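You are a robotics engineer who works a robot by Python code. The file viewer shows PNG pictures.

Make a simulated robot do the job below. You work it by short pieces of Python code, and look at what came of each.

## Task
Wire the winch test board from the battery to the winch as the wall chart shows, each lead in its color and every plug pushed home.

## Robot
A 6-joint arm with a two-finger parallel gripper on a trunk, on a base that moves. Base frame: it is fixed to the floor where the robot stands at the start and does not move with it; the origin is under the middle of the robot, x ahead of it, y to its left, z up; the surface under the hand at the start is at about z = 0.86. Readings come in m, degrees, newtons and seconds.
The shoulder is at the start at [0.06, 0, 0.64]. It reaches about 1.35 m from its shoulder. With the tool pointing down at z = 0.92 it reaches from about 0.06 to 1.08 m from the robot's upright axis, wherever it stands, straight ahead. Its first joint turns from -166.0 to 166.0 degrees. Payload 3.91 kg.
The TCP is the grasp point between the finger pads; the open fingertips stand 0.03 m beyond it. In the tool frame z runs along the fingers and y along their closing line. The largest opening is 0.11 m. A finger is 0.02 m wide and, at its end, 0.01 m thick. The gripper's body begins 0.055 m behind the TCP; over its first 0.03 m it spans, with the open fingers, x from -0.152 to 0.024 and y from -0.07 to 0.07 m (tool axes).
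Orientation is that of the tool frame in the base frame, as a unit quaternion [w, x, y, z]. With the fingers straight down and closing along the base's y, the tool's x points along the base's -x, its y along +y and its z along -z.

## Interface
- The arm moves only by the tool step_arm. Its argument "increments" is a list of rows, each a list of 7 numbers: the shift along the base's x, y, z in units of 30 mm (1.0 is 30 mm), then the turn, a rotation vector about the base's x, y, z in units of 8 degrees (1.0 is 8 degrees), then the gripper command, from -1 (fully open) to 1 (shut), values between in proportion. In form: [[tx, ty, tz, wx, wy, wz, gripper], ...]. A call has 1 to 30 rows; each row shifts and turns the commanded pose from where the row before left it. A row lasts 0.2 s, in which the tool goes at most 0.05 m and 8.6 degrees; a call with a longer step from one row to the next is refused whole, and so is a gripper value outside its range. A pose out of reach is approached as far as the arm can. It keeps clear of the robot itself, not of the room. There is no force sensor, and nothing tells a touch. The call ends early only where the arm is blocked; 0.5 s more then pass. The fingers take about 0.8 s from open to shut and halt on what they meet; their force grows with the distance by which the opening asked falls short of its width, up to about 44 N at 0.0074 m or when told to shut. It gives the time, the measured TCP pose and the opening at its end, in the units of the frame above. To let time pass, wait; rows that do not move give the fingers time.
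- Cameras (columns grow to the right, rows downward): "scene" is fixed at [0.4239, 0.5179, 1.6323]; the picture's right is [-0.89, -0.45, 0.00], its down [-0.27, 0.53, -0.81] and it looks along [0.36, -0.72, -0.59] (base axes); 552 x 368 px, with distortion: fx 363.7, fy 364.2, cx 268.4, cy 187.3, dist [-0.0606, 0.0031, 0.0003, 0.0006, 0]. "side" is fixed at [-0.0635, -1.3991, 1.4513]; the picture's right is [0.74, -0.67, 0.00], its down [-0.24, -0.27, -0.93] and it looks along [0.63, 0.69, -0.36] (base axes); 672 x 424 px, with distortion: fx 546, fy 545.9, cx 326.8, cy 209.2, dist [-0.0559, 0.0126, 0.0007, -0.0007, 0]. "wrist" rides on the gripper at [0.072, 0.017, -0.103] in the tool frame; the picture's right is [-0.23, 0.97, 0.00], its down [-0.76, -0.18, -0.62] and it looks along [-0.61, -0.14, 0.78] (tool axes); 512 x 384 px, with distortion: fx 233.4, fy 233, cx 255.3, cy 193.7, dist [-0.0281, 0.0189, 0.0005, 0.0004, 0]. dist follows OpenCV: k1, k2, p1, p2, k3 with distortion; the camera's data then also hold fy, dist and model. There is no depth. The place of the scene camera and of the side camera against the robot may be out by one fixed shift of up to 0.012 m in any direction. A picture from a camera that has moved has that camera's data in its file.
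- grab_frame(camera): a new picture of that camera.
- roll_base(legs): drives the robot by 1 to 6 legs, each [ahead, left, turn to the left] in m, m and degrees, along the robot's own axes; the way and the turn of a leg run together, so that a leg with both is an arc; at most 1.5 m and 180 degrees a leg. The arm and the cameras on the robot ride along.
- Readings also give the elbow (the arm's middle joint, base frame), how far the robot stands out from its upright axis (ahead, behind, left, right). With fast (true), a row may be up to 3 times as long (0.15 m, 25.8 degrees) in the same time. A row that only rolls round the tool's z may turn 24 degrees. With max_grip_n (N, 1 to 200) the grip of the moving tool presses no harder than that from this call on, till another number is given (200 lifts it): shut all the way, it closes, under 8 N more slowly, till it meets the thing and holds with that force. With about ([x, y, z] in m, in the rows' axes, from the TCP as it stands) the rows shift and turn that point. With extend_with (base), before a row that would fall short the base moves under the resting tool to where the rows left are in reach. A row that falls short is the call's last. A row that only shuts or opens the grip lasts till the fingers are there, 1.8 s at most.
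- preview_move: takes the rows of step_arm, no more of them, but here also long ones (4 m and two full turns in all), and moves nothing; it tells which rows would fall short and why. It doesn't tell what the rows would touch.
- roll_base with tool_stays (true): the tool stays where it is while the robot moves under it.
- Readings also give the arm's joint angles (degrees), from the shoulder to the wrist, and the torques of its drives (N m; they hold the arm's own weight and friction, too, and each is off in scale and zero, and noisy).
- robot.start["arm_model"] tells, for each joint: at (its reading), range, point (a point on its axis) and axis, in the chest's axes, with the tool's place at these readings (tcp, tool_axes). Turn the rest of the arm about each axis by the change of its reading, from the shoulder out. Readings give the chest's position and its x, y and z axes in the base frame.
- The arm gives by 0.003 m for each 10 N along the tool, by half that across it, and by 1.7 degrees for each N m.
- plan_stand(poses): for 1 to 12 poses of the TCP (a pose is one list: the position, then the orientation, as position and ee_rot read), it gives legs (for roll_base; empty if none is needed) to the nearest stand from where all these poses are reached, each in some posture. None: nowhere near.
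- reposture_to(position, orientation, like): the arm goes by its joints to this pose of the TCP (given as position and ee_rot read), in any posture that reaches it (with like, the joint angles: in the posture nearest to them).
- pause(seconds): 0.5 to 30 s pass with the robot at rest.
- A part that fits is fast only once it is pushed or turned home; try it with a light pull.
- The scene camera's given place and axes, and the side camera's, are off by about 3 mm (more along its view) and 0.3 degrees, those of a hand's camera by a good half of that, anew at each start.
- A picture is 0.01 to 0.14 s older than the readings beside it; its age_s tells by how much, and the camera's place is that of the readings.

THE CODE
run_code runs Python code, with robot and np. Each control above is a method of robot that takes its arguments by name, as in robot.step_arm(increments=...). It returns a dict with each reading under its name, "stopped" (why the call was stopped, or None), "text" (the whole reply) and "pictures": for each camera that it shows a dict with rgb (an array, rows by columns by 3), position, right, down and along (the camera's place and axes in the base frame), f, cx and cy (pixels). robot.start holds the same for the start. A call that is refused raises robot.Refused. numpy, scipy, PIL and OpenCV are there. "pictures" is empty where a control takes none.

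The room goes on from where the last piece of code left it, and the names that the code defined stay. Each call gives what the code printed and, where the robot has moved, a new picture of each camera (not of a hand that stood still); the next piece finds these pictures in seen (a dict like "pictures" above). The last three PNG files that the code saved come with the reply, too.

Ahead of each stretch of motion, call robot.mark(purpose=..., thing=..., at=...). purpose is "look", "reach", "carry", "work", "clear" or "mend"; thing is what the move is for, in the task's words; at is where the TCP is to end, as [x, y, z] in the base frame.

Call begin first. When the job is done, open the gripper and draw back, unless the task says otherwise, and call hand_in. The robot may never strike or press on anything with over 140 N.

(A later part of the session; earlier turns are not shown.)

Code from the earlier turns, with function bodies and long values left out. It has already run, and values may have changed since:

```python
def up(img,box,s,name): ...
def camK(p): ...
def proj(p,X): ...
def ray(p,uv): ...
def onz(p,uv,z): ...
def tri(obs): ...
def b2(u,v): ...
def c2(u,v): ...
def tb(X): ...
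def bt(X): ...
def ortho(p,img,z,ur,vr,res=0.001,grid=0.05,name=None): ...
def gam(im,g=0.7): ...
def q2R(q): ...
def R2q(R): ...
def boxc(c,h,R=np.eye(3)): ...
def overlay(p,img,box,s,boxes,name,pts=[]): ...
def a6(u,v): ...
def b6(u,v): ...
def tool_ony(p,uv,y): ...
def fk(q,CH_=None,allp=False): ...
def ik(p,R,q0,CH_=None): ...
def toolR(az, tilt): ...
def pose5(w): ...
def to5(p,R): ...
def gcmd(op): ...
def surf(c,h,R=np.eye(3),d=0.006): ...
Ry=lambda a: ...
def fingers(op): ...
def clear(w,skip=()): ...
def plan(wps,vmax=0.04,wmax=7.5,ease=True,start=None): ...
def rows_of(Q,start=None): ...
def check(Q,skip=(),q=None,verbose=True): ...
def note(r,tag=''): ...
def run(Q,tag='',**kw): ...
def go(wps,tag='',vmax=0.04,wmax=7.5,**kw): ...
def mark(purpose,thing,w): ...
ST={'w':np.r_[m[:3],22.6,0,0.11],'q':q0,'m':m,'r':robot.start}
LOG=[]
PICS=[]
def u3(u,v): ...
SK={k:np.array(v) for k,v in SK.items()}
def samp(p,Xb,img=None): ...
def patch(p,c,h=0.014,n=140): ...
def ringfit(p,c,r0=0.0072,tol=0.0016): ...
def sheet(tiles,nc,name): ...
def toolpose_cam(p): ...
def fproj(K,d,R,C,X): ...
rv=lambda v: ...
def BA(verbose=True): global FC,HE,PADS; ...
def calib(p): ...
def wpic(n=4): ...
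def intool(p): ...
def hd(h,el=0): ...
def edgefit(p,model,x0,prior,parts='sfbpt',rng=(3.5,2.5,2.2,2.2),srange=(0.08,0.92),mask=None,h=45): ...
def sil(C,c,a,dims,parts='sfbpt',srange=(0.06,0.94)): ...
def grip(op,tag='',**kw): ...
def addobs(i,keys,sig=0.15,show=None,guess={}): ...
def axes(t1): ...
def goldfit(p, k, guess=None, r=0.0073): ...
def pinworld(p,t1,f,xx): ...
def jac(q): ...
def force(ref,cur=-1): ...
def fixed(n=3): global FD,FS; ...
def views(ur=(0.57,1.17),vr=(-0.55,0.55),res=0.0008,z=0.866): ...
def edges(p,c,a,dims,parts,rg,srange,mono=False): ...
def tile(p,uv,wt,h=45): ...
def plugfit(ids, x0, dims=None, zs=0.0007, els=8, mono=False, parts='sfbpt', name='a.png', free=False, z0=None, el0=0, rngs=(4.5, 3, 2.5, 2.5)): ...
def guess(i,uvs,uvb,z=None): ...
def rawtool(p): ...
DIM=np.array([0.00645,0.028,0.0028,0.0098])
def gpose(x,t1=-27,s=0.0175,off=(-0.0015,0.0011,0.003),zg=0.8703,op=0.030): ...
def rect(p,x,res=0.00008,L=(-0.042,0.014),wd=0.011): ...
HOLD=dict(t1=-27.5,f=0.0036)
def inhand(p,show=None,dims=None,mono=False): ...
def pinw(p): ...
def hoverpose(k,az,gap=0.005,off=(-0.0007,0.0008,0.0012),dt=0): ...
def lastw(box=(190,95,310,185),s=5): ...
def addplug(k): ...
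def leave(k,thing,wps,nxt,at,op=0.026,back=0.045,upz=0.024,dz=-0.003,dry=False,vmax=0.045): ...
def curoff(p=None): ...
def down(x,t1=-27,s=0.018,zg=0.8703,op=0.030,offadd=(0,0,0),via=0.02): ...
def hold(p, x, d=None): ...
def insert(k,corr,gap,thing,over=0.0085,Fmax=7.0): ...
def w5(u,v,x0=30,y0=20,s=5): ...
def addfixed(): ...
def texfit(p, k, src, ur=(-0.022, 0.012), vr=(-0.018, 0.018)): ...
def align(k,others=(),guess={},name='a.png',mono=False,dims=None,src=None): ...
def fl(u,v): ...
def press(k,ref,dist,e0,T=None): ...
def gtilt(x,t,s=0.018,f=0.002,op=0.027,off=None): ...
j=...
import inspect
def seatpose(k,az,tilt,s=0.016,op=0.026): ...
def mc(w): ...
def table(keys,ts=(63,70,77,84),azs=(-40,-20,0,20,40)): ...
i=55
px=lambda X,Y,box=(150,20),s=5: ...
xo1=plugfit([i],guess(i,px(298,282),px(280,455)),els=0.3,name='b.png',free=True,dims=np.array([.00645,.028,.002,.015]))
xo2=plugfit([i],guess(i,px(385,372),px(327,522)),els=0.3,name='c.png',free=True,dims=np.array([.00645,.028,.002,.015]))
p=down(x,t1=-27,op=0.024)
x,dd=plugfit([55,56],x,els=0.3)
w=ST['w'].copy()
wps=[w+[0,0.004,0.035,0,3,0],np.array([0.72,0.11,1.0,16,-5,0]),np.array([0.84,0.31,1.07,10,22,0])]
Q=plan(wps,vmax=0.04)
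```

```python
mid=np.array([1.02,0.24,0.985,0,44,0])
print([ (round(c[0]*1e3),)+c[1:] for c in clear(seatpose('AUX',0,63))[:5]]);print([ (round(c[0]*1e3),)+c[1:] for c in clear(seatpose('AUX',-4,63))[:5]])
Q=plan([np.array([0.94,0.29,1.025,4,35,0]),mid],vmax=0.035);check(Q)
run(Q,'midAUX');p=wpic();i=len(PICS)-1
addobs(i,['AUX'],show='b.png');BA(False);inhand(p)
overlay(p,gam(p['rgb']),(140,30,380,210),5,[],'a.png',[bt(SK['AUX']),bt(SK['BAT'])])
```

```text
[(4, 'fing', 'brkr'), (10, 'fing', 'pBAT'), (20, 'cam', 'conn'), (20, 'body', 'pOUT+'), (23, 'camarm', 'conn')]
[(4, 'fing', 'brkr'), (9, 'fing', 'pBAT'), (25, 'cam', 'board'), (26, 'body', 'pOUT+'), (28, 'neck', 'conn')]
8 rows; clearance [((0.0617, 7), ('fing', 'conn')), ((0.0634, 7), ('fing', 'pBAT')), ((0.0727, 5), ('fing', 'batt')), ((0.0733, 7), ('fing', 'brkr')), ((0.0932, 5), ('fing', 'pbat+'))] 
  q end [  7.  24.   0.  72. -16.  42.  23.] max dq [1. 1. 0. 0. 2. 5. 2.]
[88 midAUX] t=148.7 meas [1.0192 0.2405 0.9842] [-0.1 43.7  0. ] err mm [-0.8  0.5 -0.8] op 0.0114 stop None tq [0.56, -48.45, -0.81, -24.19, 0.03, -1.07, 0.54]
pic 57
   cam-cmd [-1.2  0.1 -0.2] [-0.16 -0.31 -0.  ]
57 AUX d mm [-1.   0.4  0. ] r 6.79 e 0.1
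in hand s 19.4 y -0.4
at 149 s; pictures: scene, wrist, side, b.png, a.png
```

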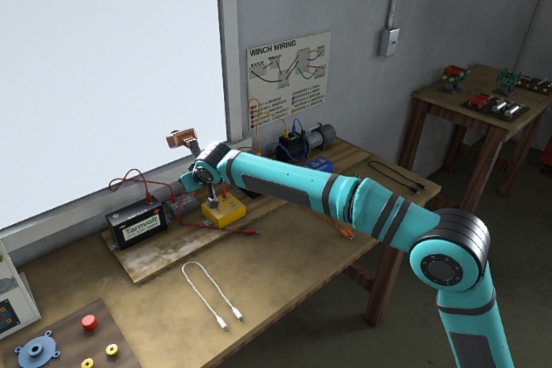

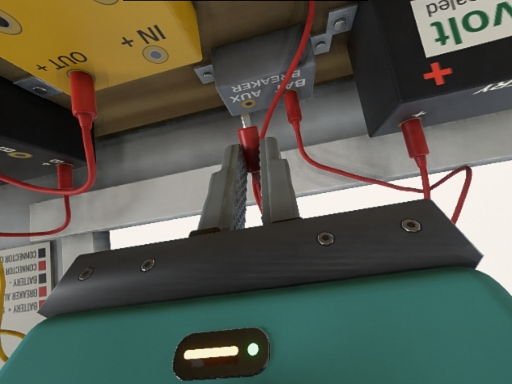

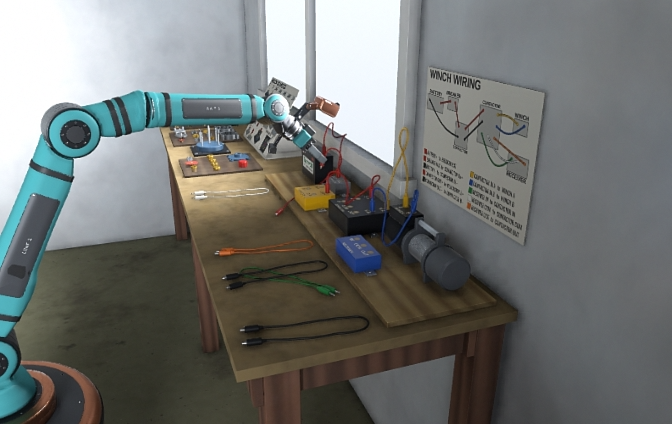

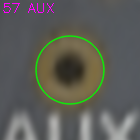

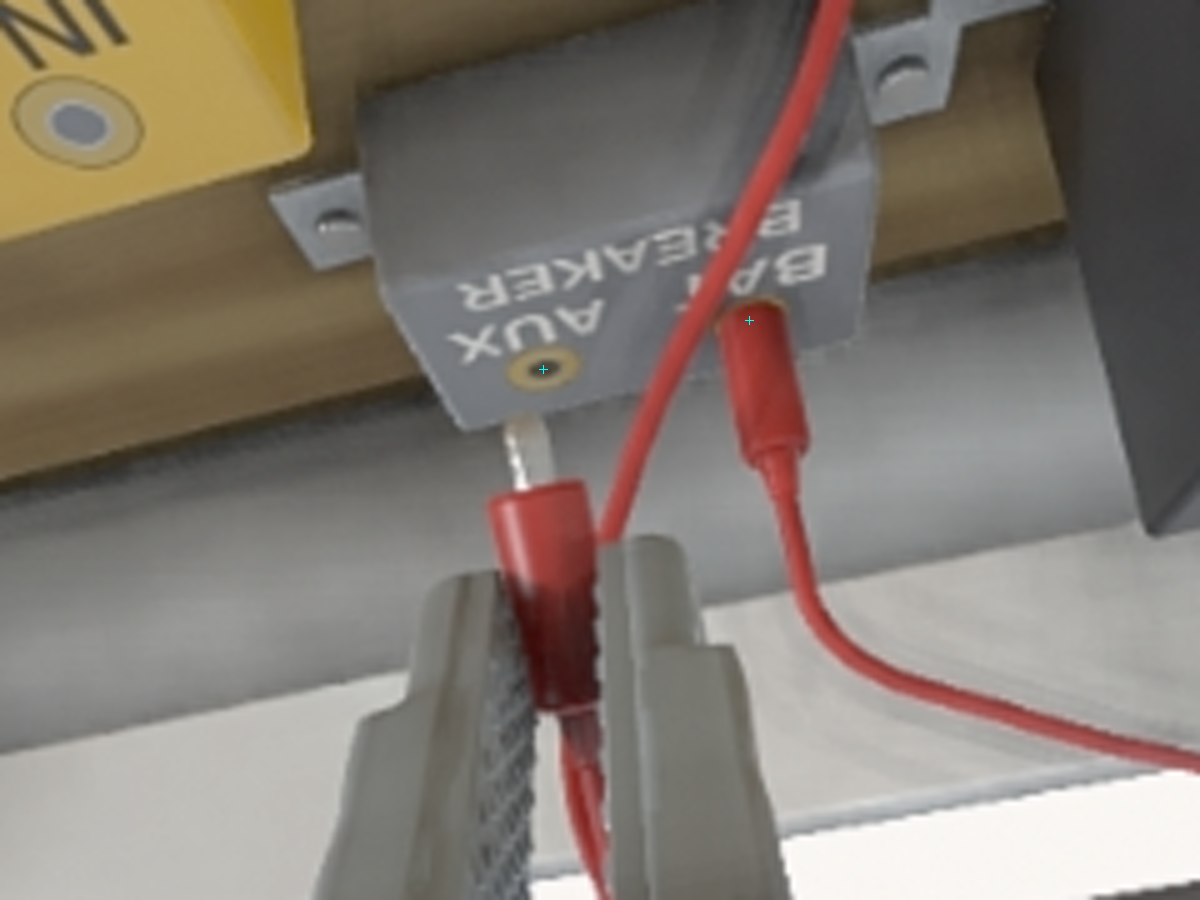

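```python
hov=hoverpose('AUX',0,gap=0.005,off=(-0.001,0.0005,0.002));print(hov)
Q=plan([hov+[-0.012,0,0.016,0,-4,0],hov],vmax=0.025,wmax=7);check(Q);run(Q,'hovAUX');wpic();d=align('AUX')
```

```text
[ 1.0829  0.2351  0.9425  0.     62.9716  0.    ]
5 rows; clearance [((0.0159, 3), ('fing', 'pBAT')), ((0.0203, 4), ('fing', 'brkr')), ((0.0206, 4), ('cam', 'conn')), ((0.0222, 4), ('body', 'pOUT+')), ((0.0465, 2), ('fing', 'sill'))] 
  q end [  8.  27.   0.  78. -47.  18.  52.] max dq [ 0.  1.  0.  2. 11.  7. 11.]
[89 hovAUX] t=150.8 meas [1.0837 0.2356 0.9399] [-0.4 63.  -0.1] err mm [ 0.8  0.5 -2.5] op 0.0114 stop None tq [0.44, -50.73, -0.95, -23.84, -0.01, -0.83, 0.45]
pic 58
   cam-cmd [ 0.5  0.8 -1.8] [-0.36 -0.01 -0.13]
in hand s 19.2 y -0.4
AUX [242.4 109.2] [ 0.2 -0.5]
socket [1.0864 0.2352 0.9102] tip-socket mm [1.5 0.1 1.7] fwd 1.5 left 0.1 axis [-0.    -0.002 -1.   ]
at 151 s; pictures: scene, wrist, side, a.png
```

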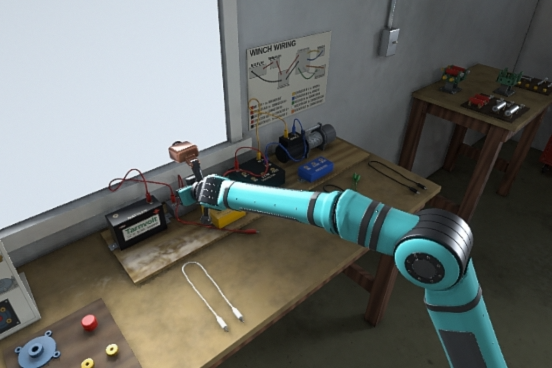

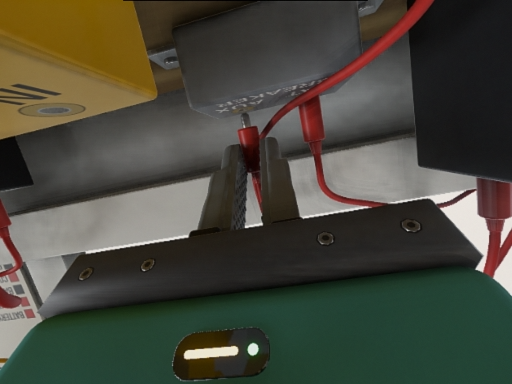

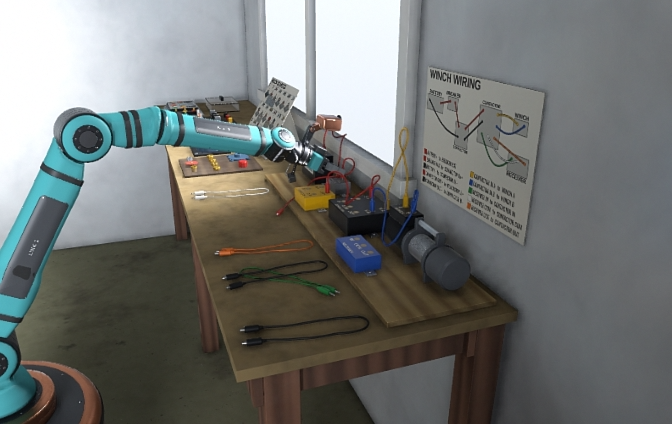

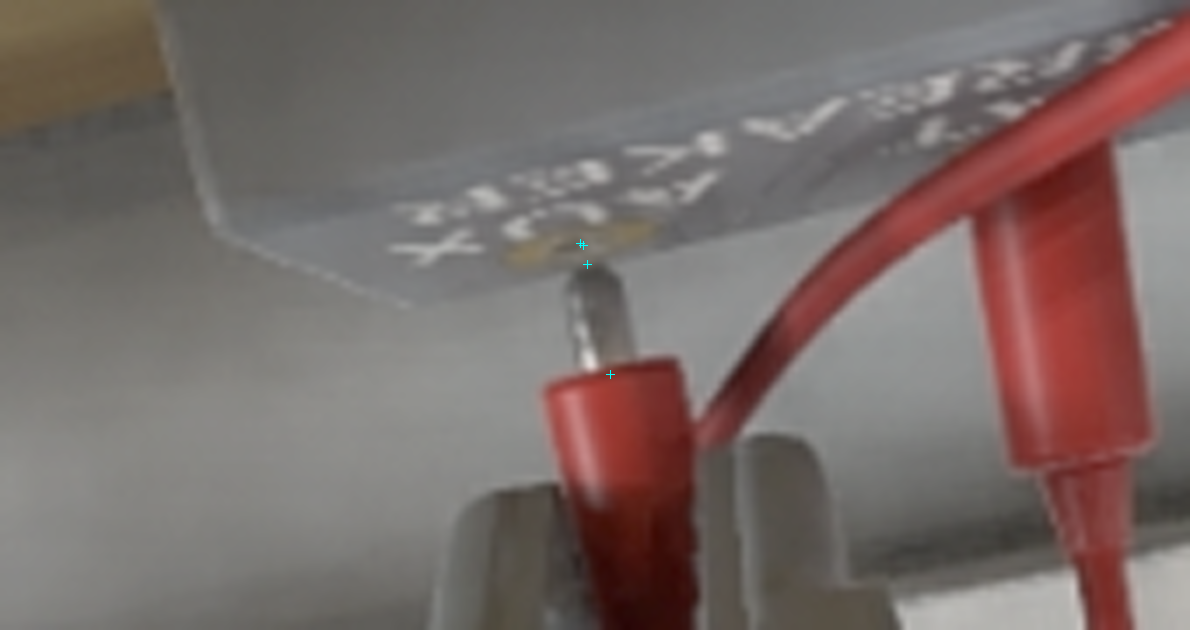

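```python
for i,l in enumerate(LOG):
    if any(l.get('tag','').startswith(s) for s in('hov','enter')):
        print(i,l['tag'],((l['m'][:3]-l['w'][:3])*1e3).round(1),(l['m'][3:5]-l['w'][3:5]).round(2),np.round(l['r']['joint angles'],1),np.round(l['r']['joint torques'],1))
```

```text
7 hovBAT [0.2 2.5 0.2] [-0.13 -0.14] [  8.1  26.7   0.   78.7 -15.6  11.9  17.1] [  0.9 -51.6  -0.5 -24.4   0.3  -1.2   0.5]
17 hovbat+ [ 1.1 -0.2  0.8] [-0.22 -0.27] [ 4.  26.5  0.  72.3 -5.3 18.8  5.9] [  0.3 -51.9  -0.6 -24.9   0.3  -1.4   0.5]
18 enter bat+ [-1.  -0.5  4.4] [-0.28 -0.01] [ 3.8 26.5  0.  73.2 -6.4 17.7  7. ] [ -0.6 -45.8  -0.6 -21.4   0.6  -0.3   0.5]
27 hovB+ [-1.3  0.8  1.5] [-0.25 -0.05] [ 23.3  23.6   0.   81.2  10.6  12.2 -11.6] [ -0.1 -48.3  -0.5 -23.9   0.2  -1.3   0.5]
28 enter B+ [-1.8 -0.8  3.6] [-0.21  0.23] [ 23.2  23.8   0.   81.8  10.5  11.1 -11.5] [ -0.3 -42.6  -1.2 -19.3   0.3  -0.4   0.5]
36 hovOUT+ [-1.8  0.7  2.2] [-0.1  -0.22] [ 24.3  19.9   0.   90.3  80.9  38.5 -96.2] [  1.1 -44.4  -1.  -23.8   1.3  -0.    0.4]
37 enter OUT+ [-0.8  1.6  5.1] [-0.3   0.15] [ 24.3  20.1   0.   91.   82.3  38.4 -97.9] [  0.7 -40.2  -1.2 -20.5   0.5  -0.1   0.4]
48 hovwB [-1.5  2.4  3. ] [-0.05 -0.31] [ 30.2  29.5   0.   66.1 -55.1  42.2  66.9] [  0.8 -53.9  -1.1 -24.3  -0.5  -0.7   0.5]
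49 enter wB [-0.6  0.5  4.4] [-0.08  0.17] [ 30.3  29.5   0.   67.2 -56.4  41.4  68.4] [  1.7 -49.5  -0.6 -21.2  -0.1  -0.2   0.5]
58 hovMA [-1.3  2.9  2. ] [-0.16 -0.04] [ 32.1  25.1   0.   79.   51.4  22.3 -58.2] [  1.5 -50.3  -1.  -23.8   0.8  -0.7   0.5]
59 enter MA [-0.7  2.   2.8] [-0.28  0.23] [ 32.2  25.3   0.   79.7  54.1  21.5 -61. ] [  0.8 -46.7  -0.5 -20.5   0.4  -0.    0.6]
68 hovMB [-1.6  0.7  0.1] [-0.4  -0.12] [28.5 21.8  0.  80.6 -1.  24.4  1.1] [ -0.2 -46.6  -1.1 -24.1   0.2  -1.2   0.4]
69 enter MB [-1.   2.3  2.8] [-0.44  0.25] [28.5 21.9  0.  81.1 -0.9 23.4  1.1] [  1.2 -44.3  -1.2 -22.1   0.2  -0.5   0.6]
78 hovwA [-0.7 -2.   0.8] [-0.08  0.  ] [ 41.2  25.3   0.   76.3  81.8  27.9 -88.4] [  0.7 -49.9  -0.4 -24.6   1.   -0.    0.5]
79 hovwA2 [-0.8  1.2  3. ] [-0.08  0.  ] [ 41.   25.5   0.   77.9  85.3  27.5 -92.3] [  1.6 -50.6  -0.9 -24.4   1.    0.    0.6]
80 enter wA [-0.5  0.6  4.7] [-0.06  0.5 ] [ 41.   25.8   0.   78.9  88.7  27.5 -95.9] [  0.7 -44.9  -1.2 -17.9   0.1  -0.    0.5]
89 hovAUX [ 0.8  0.5 -2.5] [-0.44  0.02] [  8.   26.4   0.   78.9 -48.   18.   53.4] [  0.4 -50.7  -1.  -23.8  -0.   -0.8   0.4]
at 151 s; pictures: none, as the robot has not moved
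```

```python
def insert(k,corr,gap,thing,over=0.0085,Fmax=8.0,e0=None,L=None,first=0.005):
    L=DIM[3] if L is None else L
    ref=len(LOG)-1;w=ST['w'].copy();e0=curoff()[2] if e0 is None else e0;T=[]
    w1=w+[corr[0],corr[1],-max(gap-0.0025,0),0,0,0];w2=w1.copy();w2[2]=w[2]-gap-0.001;w3=w2-[0,0,first-0.001,0,0,0]
    mark('work',thing,w3-[0,0,L-first,0,0,0])
    run(np.array([w1,w2,w3]),'enter '+k);F=force(ref);dz=ST['m'][2]-ST['w'][2]-e0;print('   F',F,'dz %.1f'%(dz*1e3),'pin in by pose %.1f'%((SK[k][2]+HOLD['s']+L-ST['m'][2])*1e3));T.append(lastw())
    if F[2]>Fmax or np.hypot(F[0],F[1])>7:
        sheet(T,1,'a.png');print('   NOT ENTERING FREELY');return False
    return press(k,ref,L-first+over,e0,T)
ok=insert('AUX',(-0.0008,0.0),0.005,'red plug into breaker AUX',e0=0.0015);print(ok)
```

```text
[90 enter AUX] t=151.7 meas [1.0823 0.2346 0.9362] [-0.5 63.5 -0.1] err mm [ 0.3 -0.5  3.8] op 0.0114 stop None tq [0.18, -47.23, -1.32, -19.31, 0.88, 0.05, 0.2]
   F [5.  0.6 4.8] dz 2.3 pin in by pose 2.9
[91 press AUX] t=152.6 meas [1.0824 0.2357 0.9298] [-0.2 64.1 -0.1] err mm [ 0.3  0.6 10.6] op 0.0114 stop None tq [-2.41, -31.25, -0.8, -8.95, 1.48, 1.09, 0.38]
   F [ 4.  -1.9 19.6]
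   shoulder gap by pose 0.4 mm
[92 pull AUX] t=153.4 meas [1.0832 0.2358 0.9292] [-0.4 62.7 -0.3] err mm [ 1.1  0.8 -2.5] op 0.0114 stop None tq [-1.28, -58.82, -0.27, -27.82, -0.78, -1.7, 0.95]
   F [ 3.6 -0.9 -6.8] rose -0.6 mm
True
at 153 s; pictures: scene, wrist, side, a.png
```

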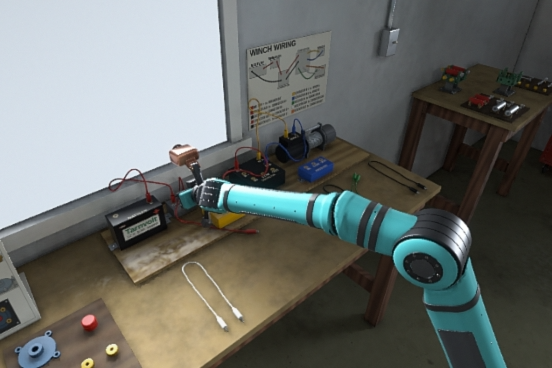

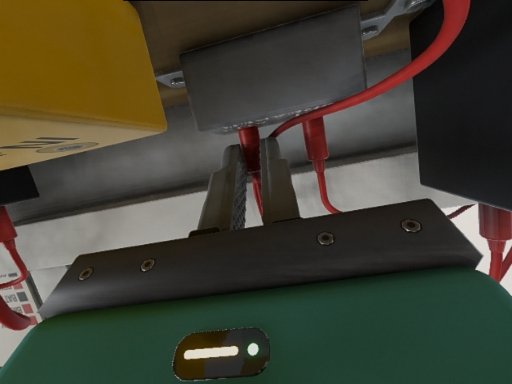

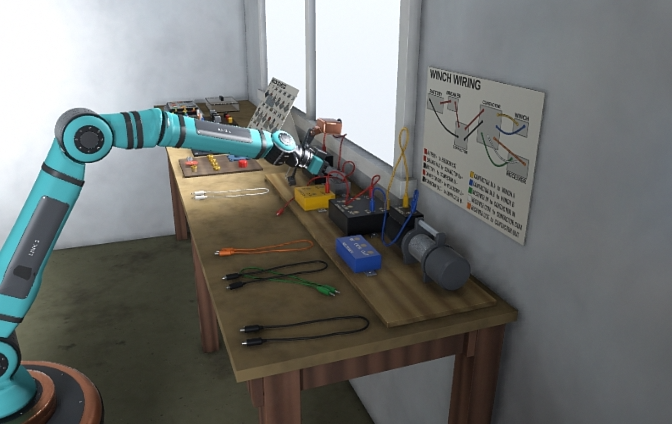

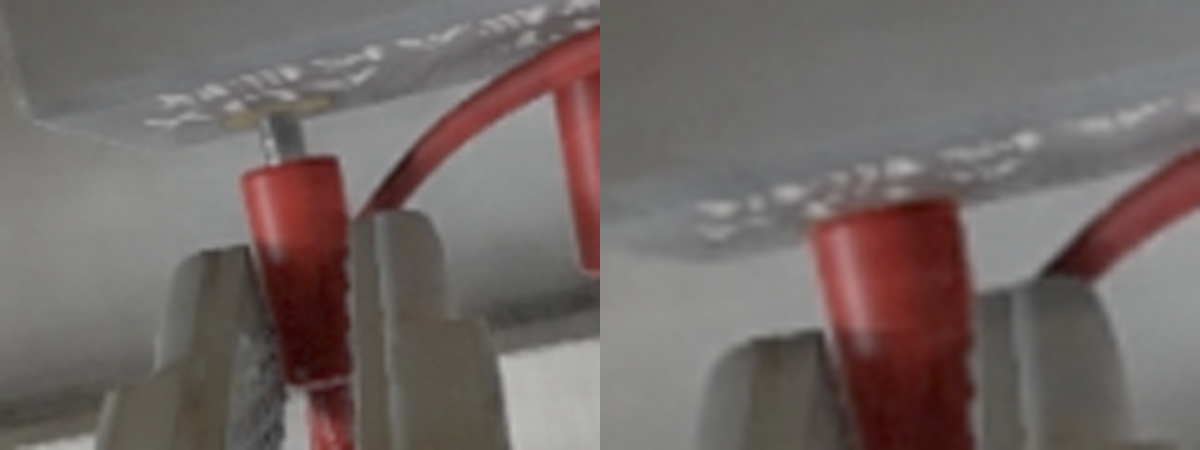

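```python
views((0.76,1.02),(0.02,0.36),0.0004)
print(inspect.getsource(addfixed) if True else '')
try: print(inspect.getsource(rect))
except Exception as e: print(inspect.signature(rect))
```

```text
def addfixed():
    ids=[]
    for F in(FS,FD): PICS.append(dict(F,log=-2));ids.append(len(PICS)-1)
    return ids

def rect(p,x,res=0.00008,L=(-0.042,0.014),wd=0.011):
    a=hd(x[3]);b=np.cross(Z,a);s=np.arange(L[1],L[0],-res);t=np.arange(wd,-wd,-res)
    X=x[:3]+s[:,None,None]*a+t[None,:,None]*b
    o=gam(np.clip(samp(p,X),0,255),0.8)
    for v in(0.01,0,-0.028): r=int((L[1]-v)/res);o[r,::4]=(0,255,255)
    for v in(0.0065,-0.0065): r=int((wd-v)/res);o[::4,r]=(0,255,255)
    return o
at 153 s; pictures: a.png, b.png
```

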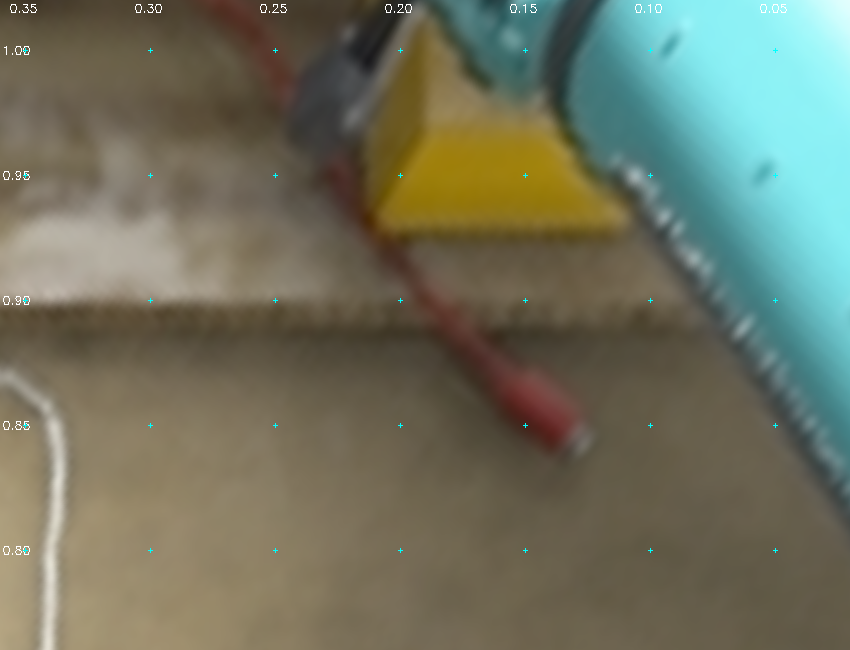

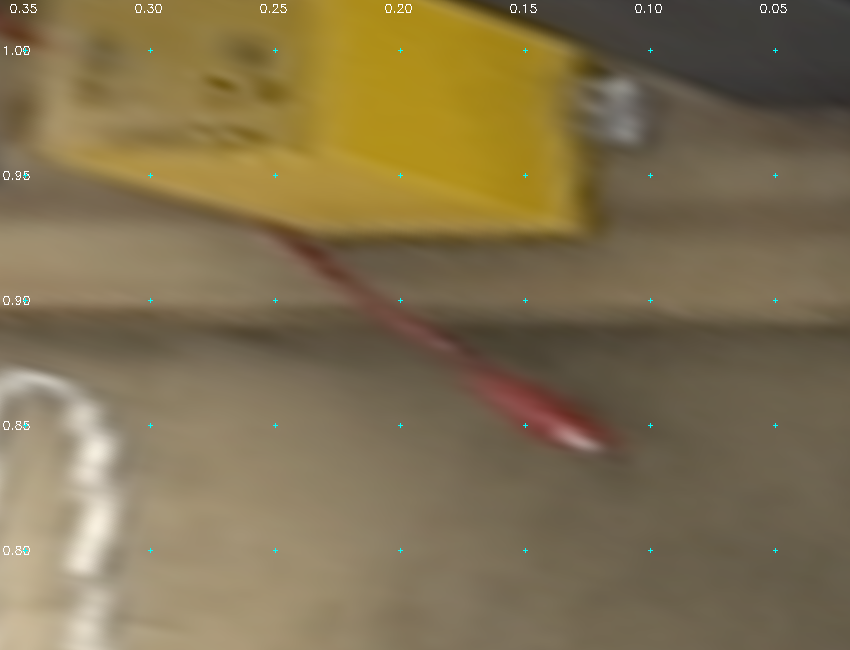

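```python
addplug('AUX')
def cl(w,n=4): return [(round(c[0]*1e3),)+c[1:] for c in clear(np.array(w,float))[:n]]
for t in(-10,-14,-18,-21,-24,-27): print(t,cl([0.860,0.147,0.8703,49,t,0.026],5))
view=np.array([0.858,0.146,0.935,49,0,0.026]);print(cl(view))
leave('AUX','red plug in breaker AUX',[np.array([0.95,0.215,1.0,12,38,0.026]),np.array([0.875,0.16,0.975,40,10,0.026]),view],'red lead tail plug',np.array([0.86,0.147,0.8703,49,-18,0.026]),op=0.023,dz=-0.003,upz=0.03,dry=True)
```

```text
-10 [(4, 'fing', 'table'), (9, 'fing', 'board'), (18, 'brk', 'conn'), (32, 'body', 'conn'), (32, 'fing', 'conn')]
-14 [(3, 'fing', 'table'), (9, 'fing', 'board'), (13, 'brk', 'conn'), (29, 'body', 'conn'), (30, 'fing', 'conn')]
-18 [(2, 'fing', 'table'), (8, 'fing', 'board'), (8, 'brk', 'conn'), (26, 'body', 'conn'), (27, 'fing', 'conn')]
-21 [(2, 'fing', 'table'), (5, 'brk', 'conn'), (8, 'fing', 'board'), (23, 'body', 'conn'), (25, 'brk', 'board')]
-24 [(2, 'fing', 'table'), (3, 'brk', 'conn'), (8, 'fing', 'board'), (17, 'brk', 'board'), (21, 'body', 'conn')]
-27 [(1, 'fing', 'table'), (2, 'brk', 'conn'), (7, 'fing', 'board'), (10, 'brk', 'board'), (18, 'body', 'conn')]
[(46, 'fing', 'conn'), (59, 'fing', 'board'), (70, 'fing', 'table'), (95, 'body', 'pOUT+')]
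14 rows; clearance [((0.0066, 0), ('fing', 'pAUX')), ((0.0123, 0), ('fing', 'pBAT')), ((0.0175, 0), ('fing', 'brkr')), ((0.0225, 0), ('cam', 'conn')), ((0.0397, 1), ('fing', 'conn'))] 
  q end [ 14.  22.   0.  74.  -0.  84. -40.] max dq [ 1.  3.  0.  2. 18.  8. 18.]
at 153 s; pictures: none, as the robot has not moved
```

```python
leave('AUX','red plug in breaker AUX',[np.array([0.95,0.215,1.0,12,38,0.026]),np.array([0.875,0.16,0.975,40,10,0.026]),view],'red lead tail plug',np.array([0.86,0.147,0.8703,49,-18,0.026]),op=0.023,dz=-0.003,upz=0.03,vmax=0.04)
p=wpic();up(gam(p['rgb']),(150,20,370,185),5,'a.png')
```

```text
14 rows; clearance [((0.0057, 0), ('fing', 'pAUX')), ((0.0118, 0), ('fing', 'pBAT')), ((0.0165, 0), ('fing', 'brkr')), ((0.0217, 0), ('cam', 'conn')), ((0.0396, 1), ('fing', 'conn'))] 
  q end [ 14.  22.   0.  74.  -0.  84. -40.] max dq [ 1.  3.  0.  2. 16.  8. 16.]
[93 open] t=154.3 meas [1.0824 0.2361 0.9302] [-0.3 62.9  0.1] err mm [0.3 1.1 1.5] op 0.0233 stop None tq [1.15, -51.69, -1.38, -24.27, 0.03, -0.8, 0.47]
[94 view] t=157.7 meas [0.8567 0.1467 0.9367] [48.9 -0.2  0.1] err mm [-1.3  0.7  1.7] op 0.0257 stop None tq [-0.12, -46.09, -0.68, -23.82, 0.3, -0.1, 0.54]
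pic 59
   cam-cmd [-1.4  1.1  1.9] [ 0.   -0.23  0.03]
at 158 s; pictures: scene, wrist, side, a.png
```

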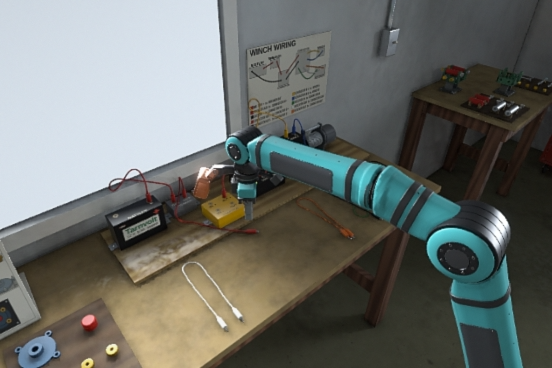

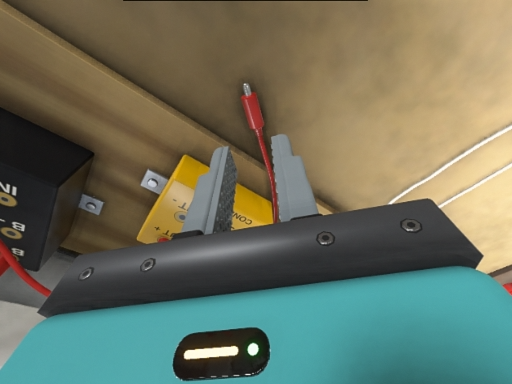

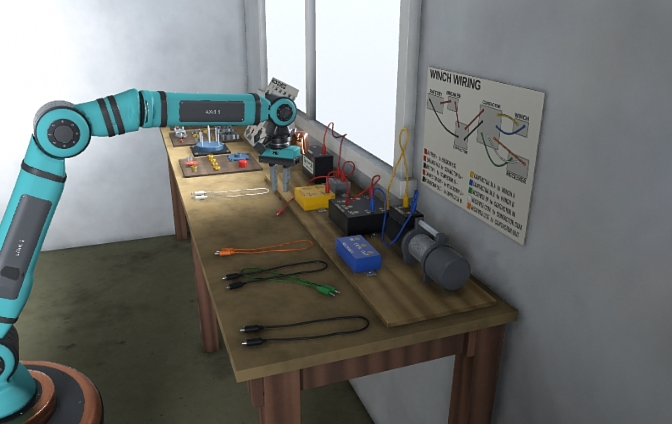

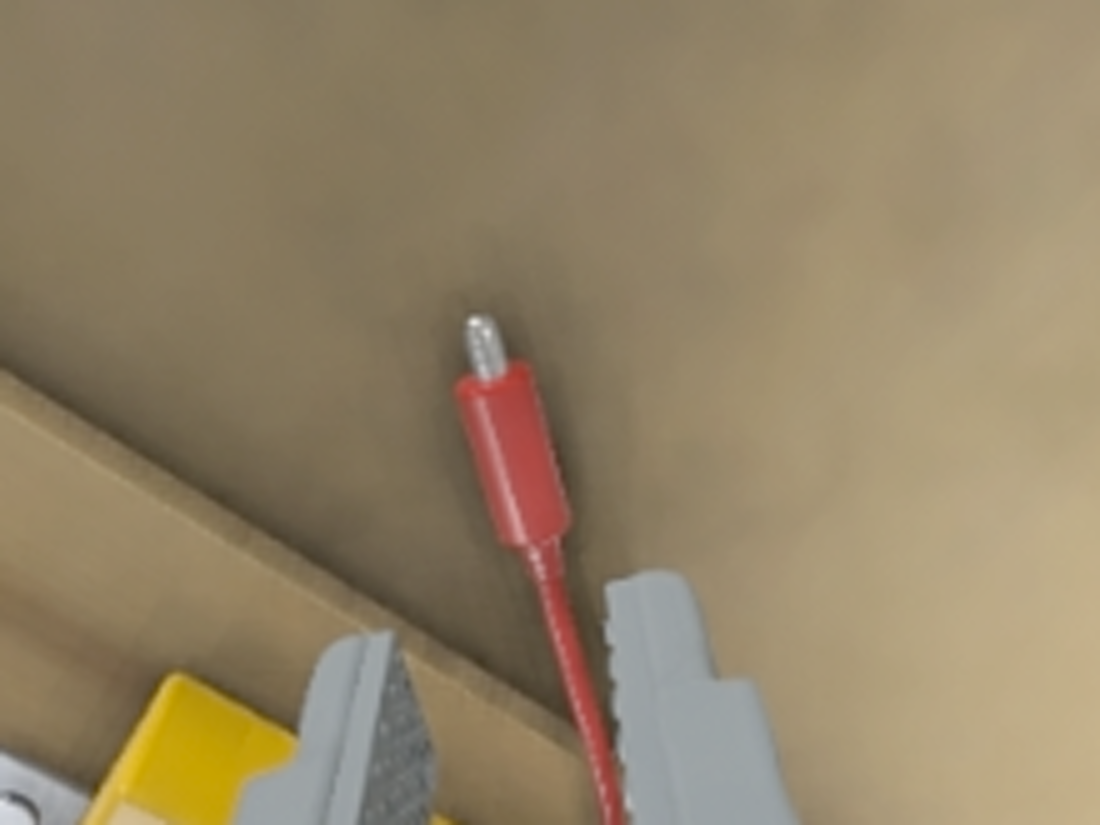

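```python
i=59;fixed();iS,iD=addfixed()
x0=guess(i,px(494,375),px(537,535))
x,dd=plugfit([i],x0,els=10,el0=-8,name=None);print(x)
x,dd=plugfit([i,iS,iD],x,els=10,el0=-8,name='a.png');print(x)
```

```text
plug [0.8444 0.1329 0.8658] head -130.2 el 2.8 sd [0.6 0.5 0.7 0.4 3. ] dims [ 6.24 27.89  2.82 10.12] d [ 0.   0.  -0.1] res 0.08
[   0.8444    0.1329    0.8658 -130.1617    2.7837]
plug [0.8456 0.1327 0.8665] head -129.7 el -2.6 sd [0.7 0.5 0.7 0.3 1.3] dims [ 6.14 27.69  2.82  9.65] d [-1.5 -0.2 -0.4  0.1  0.1  0.   0.7  0.1  1.9] res 0.12
[   0.8456    0.1327    0.8665 -129.6671   -2.5636]
at 158 s; pictures: a.png
```

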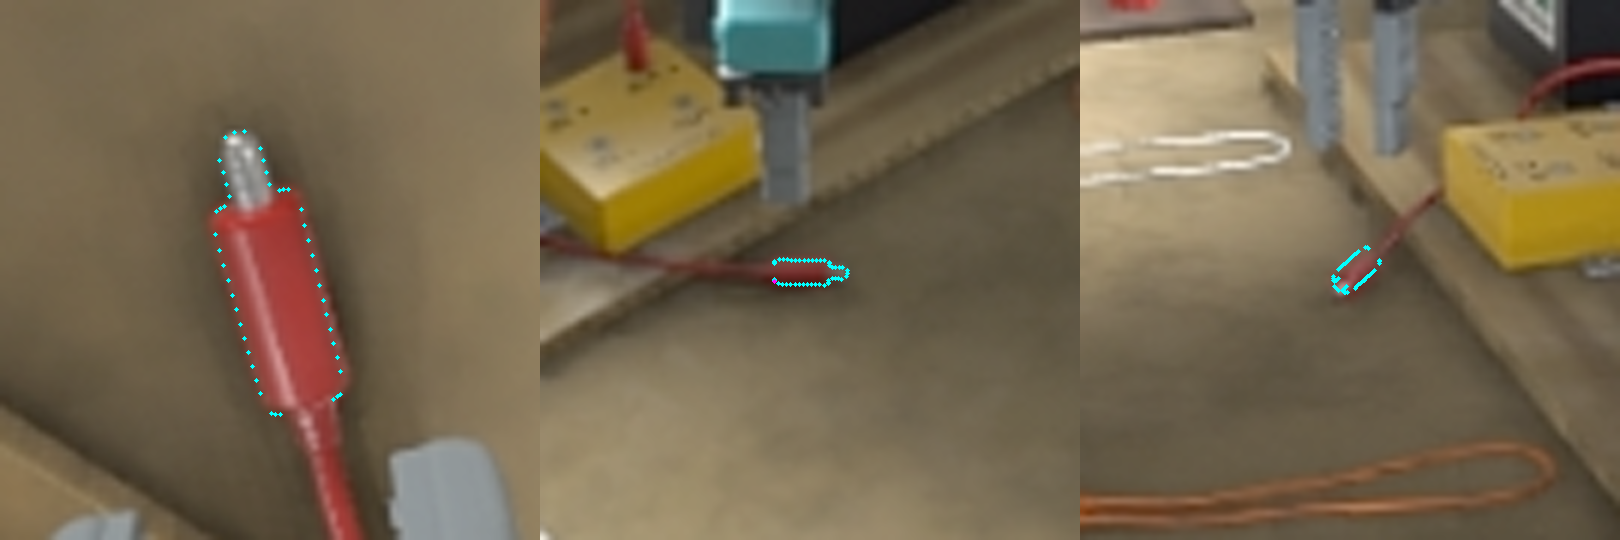

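```python
xx=np.array([0.8446,0.1329,0.8662,-129.9,0])
p=down(xx,t1=-19,op=0.026,zg=0.8702)
print(force(len(LOG)-2))
j=len(PICS)-1
x,dd=plugfit([59,j,iS,iD],x,els=10,el0=-3);hold(p,x,dd[1]*[1,1,0]);print(dd)
```

```text
Traceback (most recent call last):
  File "code102", line 2, in <module>
    p=down(xx,t1=-19,op=0.026,zg=0.8702)
  File "code40", line 5, in down
    w=gpose(x,t1,s,curoff()+offadd,zg,op);w[3]=ST['w'][3]+(w[3]-ST['w'][3]+180)%360-180;print('grasp cmd',w)
                   ~~~~~~^^
  File "code40", line 3, in curoff
    p=PICS[-1] if p is None else p;return p['c'][:3]-LOG[p['log']]['w'][:3]
                                          ~^^^^^
KeyError: 'c'
at 158 s; pictures: none, as the robot has not moved
```

```python
def curoff(p=None):
    p=[q for q in PICS if 'c' in q][-1] if p is None else p;return p['c'][:3]-LOG[p['log']]['w'][:3]
p=down(xx,t1=-19,op=0.026,zg=0.8702)
print(force(len(LOG)-2))
j=len(PICS)-1
x,dd=plugfit([59,j,iS,iD],x,els=10,el0=-3);hold(p,x,dd[1]*[1,1,0]);print(dd)
```

```text
grasp cmd [  0.8575   0.1456   0.8683  50.1    -19.       0.026 ]
5 rows; clearance [((0.0003, 4), ('fing', 'table')), ((0.0062, 4), ('brk', 'conn')), ((0.0101, 4), ('fing', 'board')), ((0.0231, 4), ('body', 'conn')), ((0.0314, 3), ('fing', 'conn'))] 
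  q end [ 11.  28.   0.  72. -12.  95. -37.] max dq [1. 2. 0. 1. 3. 3. 1.]
[95 at] t=159.2 meas [0.857  0.1466 0.869 ] [ 49.9 -19.    0.1] err mm [-0.5  1.   0.7] op 0.0257 stop None tq [1.12, -51.02, -1.07, -22.46, 0.22, 0.22, 0.45]
pic 62
   cam-cmd [-0.5  1.1  1.1] [-0.12  0.01  0.09]
[ 4.3  1.9 -3.1]
plug [0.8449 0.1326 0.8668] head -129.6 el -1.6 sd [0.6 0.4 0.7 0.2 1.2] dims [ 6.1  27.75  2.79  9.54] d [-0.9 -0.2 -0.2 -0.6 -0.2 -0.2  0.5  0.3  0.2  1.2  0.1  1.7] res 0.1
hold t1 -20.6 f 2.0 s 19.2 y 0.6 yaw -0.4
[[-0.0009 -0.0002 -0.0002]
 [-0.0006 -0.0002 -0.0002]
 [ 0.0005  0.0003  0.0002]
 [ 0.0012  0.0001  0.0017]]
at 159 s; pictures: scene, wrist, side
```

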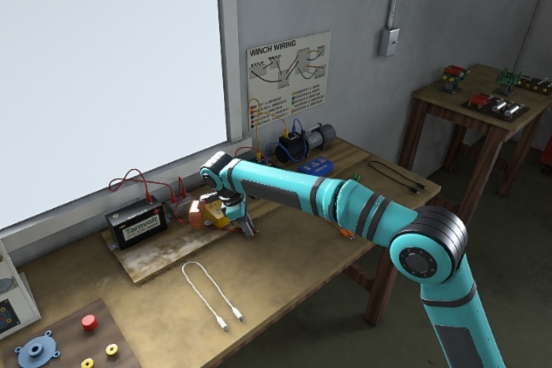

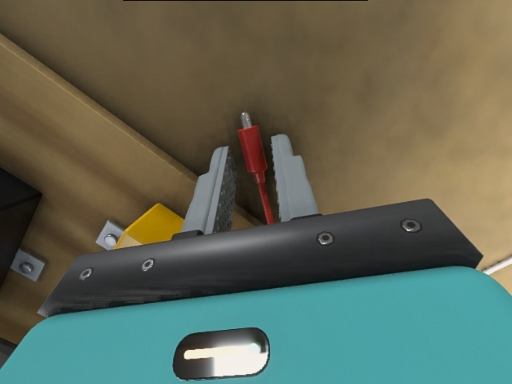

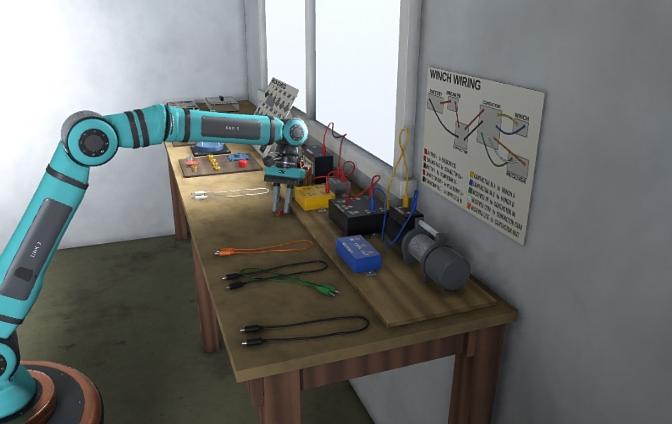

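```python
grip(0,'close');HOLD['f']=0.003
w=ST['w'].copy();mid=np.array([0.94,0.16,0.995,28,46,0])
Q=plan([w+[0,0,0.035,0,5,0],np.array([0.875,0.142,0.965,40,15,0]),mid],vmax=0.035);check(Q)
mark('carry','red lead plug to connector IN+',seatpose('IN+',28,69));run(Q,'midIN+');p=wpic();i=len(PICS)-1
addobs(i,['IN+','IN-','OUT-'],show='b.png');BA(False);inhand(p)
overlay(p,gam(p['rgb']),(120,10,380,205),4.5,[],'a.png',[bt(SK[k]) for k in('IN+','IN-','OUT-')])
```

```text
[96 close] t=159.9 meas [0.8573 0.1466 0.8691] [ 50.1 -19.    0. ] err mm [-0.2  1.   0.8] op 0.0116 stop None tq [0.41, -50.17, -1.53, -22.36, 0.13, 0.23, 0.41]
11 rows; clearance [((0.0163, 0), ('fing', 'table')), ((0.0178, 0), ('fing', 'board')), ((0.0194, 0), ('brk', 'conn')), ((0.0375, 0), ('fing', 'conn')), ((0.0597, 10), ('fing', 'pOUT+'))] 
  q end [ 18.  15.   0.  85.  27.  40. -38.] max dq [1. 2. 0. 2. 5. 8. 1.]
[97 midIN+] t=162.6 meas [0.9398 0.1614 0.9956] [27.6 46.2 -0.3] err mm [-0.2  1.4  0.6] op 0.0116 stop None tq [1.02, -38.87, -1.2, -24.45, 0.76, -0.83, 0.45]
pic 63
   cam-cmd [-0.1  2.1  1.6] [-0.31  0.17 -0.2 ]
63 IN+ d mm [0.7 0.9 0. ] r 6.33 e 0.12
63 IN- d mm [0.8 0.9 0. ] r 6.67 e 0.14
63 OUT- d mm [0.6 0.8 0. ] r 7.32 e 0.15
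in hand s 19.0 y -0.0
at 163 s; pictures: scene, wrist, side, b.png, a.png
```

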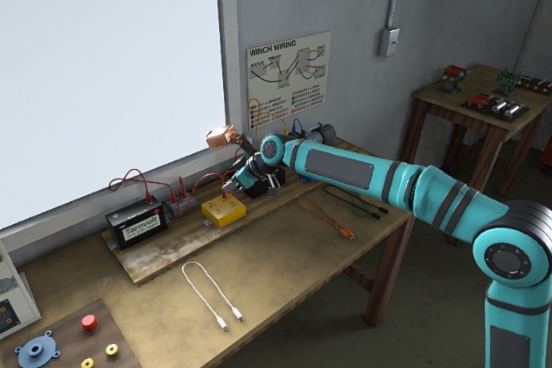

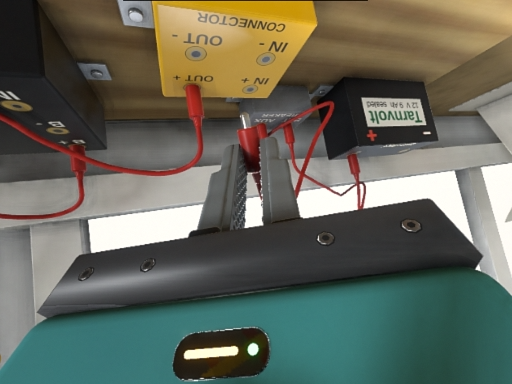

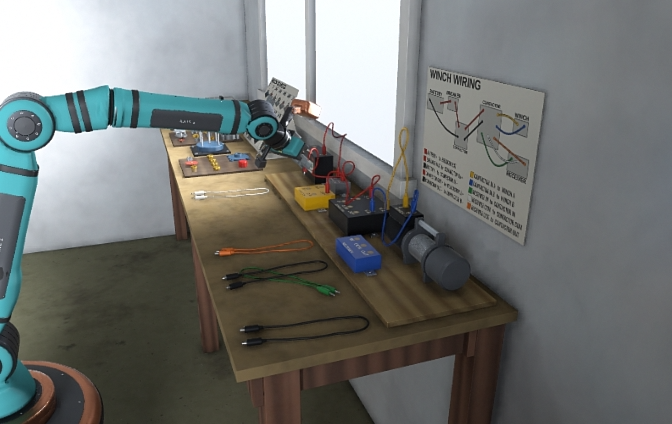

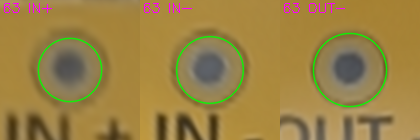

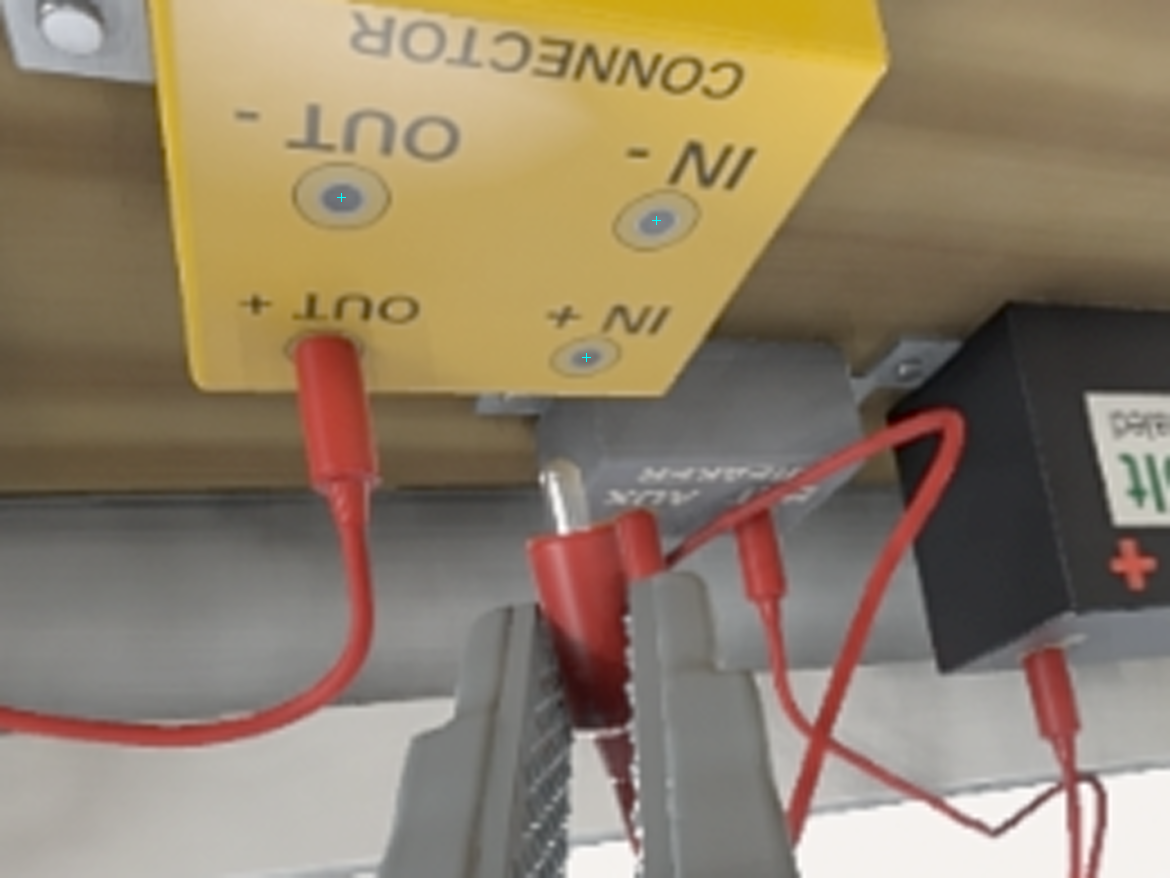

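```python
hov=hoverpose('IN+',28,gap=0.0055,off=(-0.001,0.0008,0.0015));print(hov)
Q=plan([hov+np.r_[-0.010*hd(28)+[0,0,0.018],0,-4,0],hov],vmax=0.025,wmax=7);check(Q);run(Q,'hovIN+');wpic();d=align('IN+',['IN-'],src=PICS[63])
```

```text
[ 0.9982  0.1901  0.9448 28.     69.417   0.    ]
6 rows; clearance [((0.0159, 5), ('fing', 'pOUT+')), ((0.0207, 5), ('fing', 'conn')), ((0.0361, 5), ('cam', 'table')), ((0.0374, 5), ('body', 'conn')), ((0.0712, 3), ('body', 'pOUT+'))] 
  q end [ 18.  18.   0.  94.  90.  21. -98.] max dq [ 0.  1.  0.  2. 17.  5. 17.]
[98 hovIN+] t=164.3 meas [0.998  0.1906 0.9454] [27.8 69.4 -0.1] err mm [-0.2  0.5  0.6] op 0.0116 stop None tq [0.0, -43.12, -1.32, -23.61, 0.82, 0.23, 0.41]
pic 64
   cam-cmd [-0.5  1.   0.5] [-0.12 -0.   -0.19]
in hand s 18.8 y 0.2
Traceback (most recent call last):
  File "code105", line 2, in <module>
    Q=plan([hov+np.r_[-0.010*hd(28)+[0,0,0.018],0,-4,0],hov],vmax=0.025,wmax=7);check(Q);run(Q,'hovIN+');wpic();d=align('IN+',['IN-'],src=PICS[63])
                                                                                                                  ~~~~~^^^^^^^^^^^^^^^^^^^^^^^^^^^^
  File "code50", line 18, in align
    uv,dd=goldfit(p,kk,guess.get(kk)) if src is None else texfit(p,kk,src);print(kk,uv.round(1),dd.round(1));OBF[(i,kk)]=uv;SIG[(i,kk)]=0.3
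                                                          ~~~~~~^^^^^^^^^^
  File "code50", line 5, in texfit
    X=SK[k]+np.stack([a,b,0*a],-1);tex=samp(PICS[src],X).reshape(-1,3);uv=fproj(K,d,R,C,bt(X.reshape(-1,3)));c0=fproj(K,d,R,C,bt(SK[k]))[0]
                                            ~~~~^^^^^
TypeError: list indices must be integers or slices, not dict
at 165 s; pictures: scene, wrist, side
```

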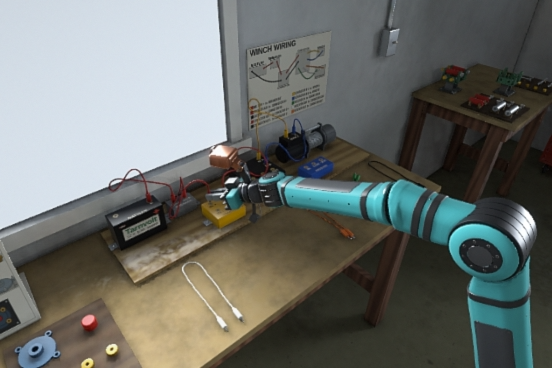

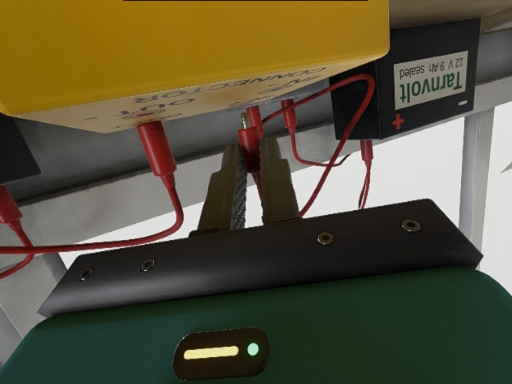

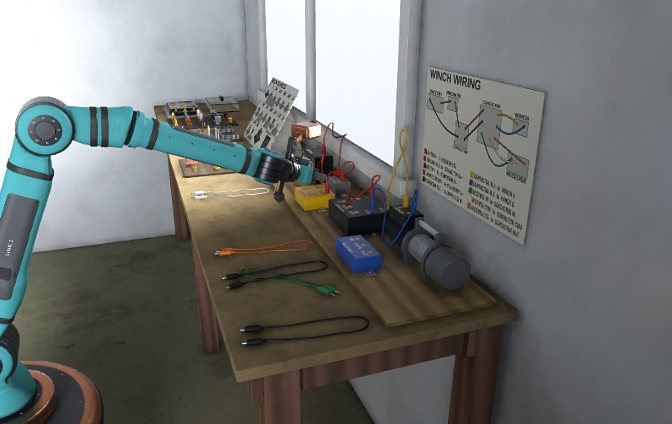

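```python
d=align('IN+',['IN-'],src=63)
```

```text
in hand s 18.8 y 0.2
  texfit IN+ corr 0.58
IN+ [242.1 103.3] [ 0.8 -0.1]
  texfit IN- corr 0.83
IN- [274.9  88.9] [ 1.3 -0.3]
socket [0.9998 0.1923 0.912 ] tip-socket mm [ 0.8 -0.1  4.7] fwd 0.6 left -0.5 axis [ 0.002 -0.003 -1.   ]
at 165 s; pictures: a.png
```

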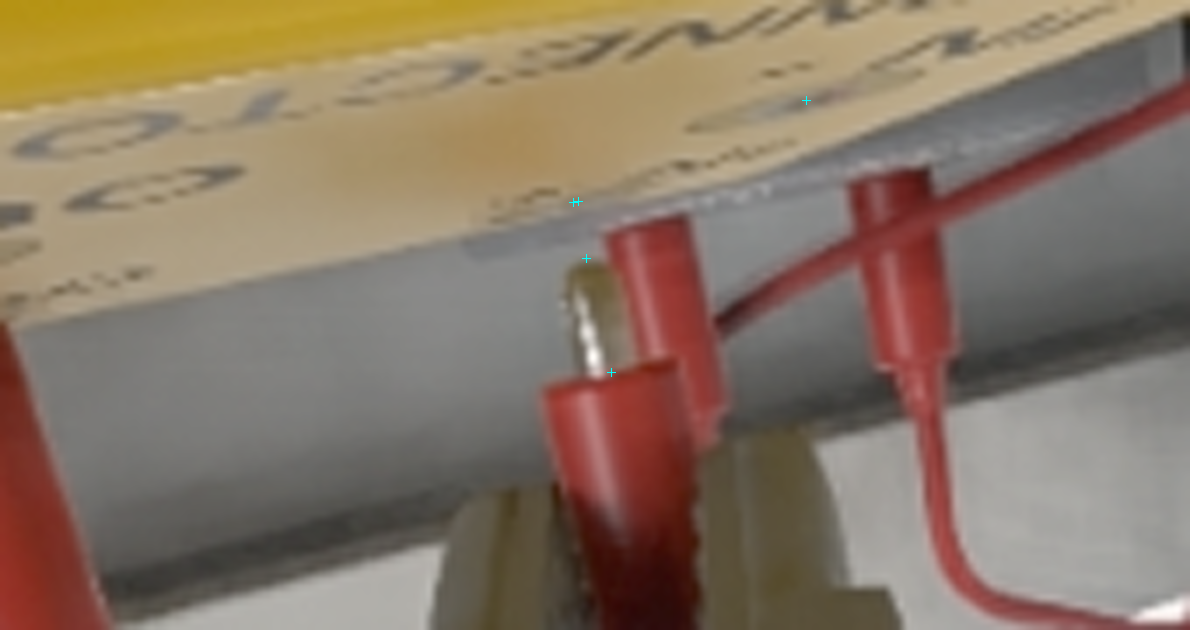

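```python
ok=insert('IN+',(-0.0006,-0.0001),0.0055,'red plug into connector IN+',e0=0.0015);print(ok)
```

```text
[99 enter IN+] t=165.7 meas [0.9964 0.1911 0.9372] [28.  69.6 -0. ] err mm [-1.2  1.1  2.9] op 0.0116 stop None tq [3.03, -37.47, -1.28, -18.93, 0.07, -0.59, 0.66]
   F [0.8 3.3 6.3] dz 1.4 pin in by pose 3.4
[100 press IN+] t=166.6 meas [0.9966 0.1905 0.9323] [28.  70.4 -0.1] err mm [-1.   0.5 11.3] op 0.0116 stop None tq [0.8, -26.18, -0.61, -9.67, -0.94, -0.67, 0.75]
   F [ 2.7  1.2 18.6]
   shoulder gap by pose 1.5 mm
[101 pull IN+] t=167.4 meas [0.9973 0.1915 0.9307] [27.9 69.1 -0. ] err mm [-0.3  1.5 -2.9] op 0.0116 stop None tq [1.02, -47.02, -1.42, -28.06, 1.66, 0.33, 0.32]
   F [-3.1  0.3 -5.2] rose -1.6 mm
True
at 167 s; pictures: scene, wrist, side, a.png
```

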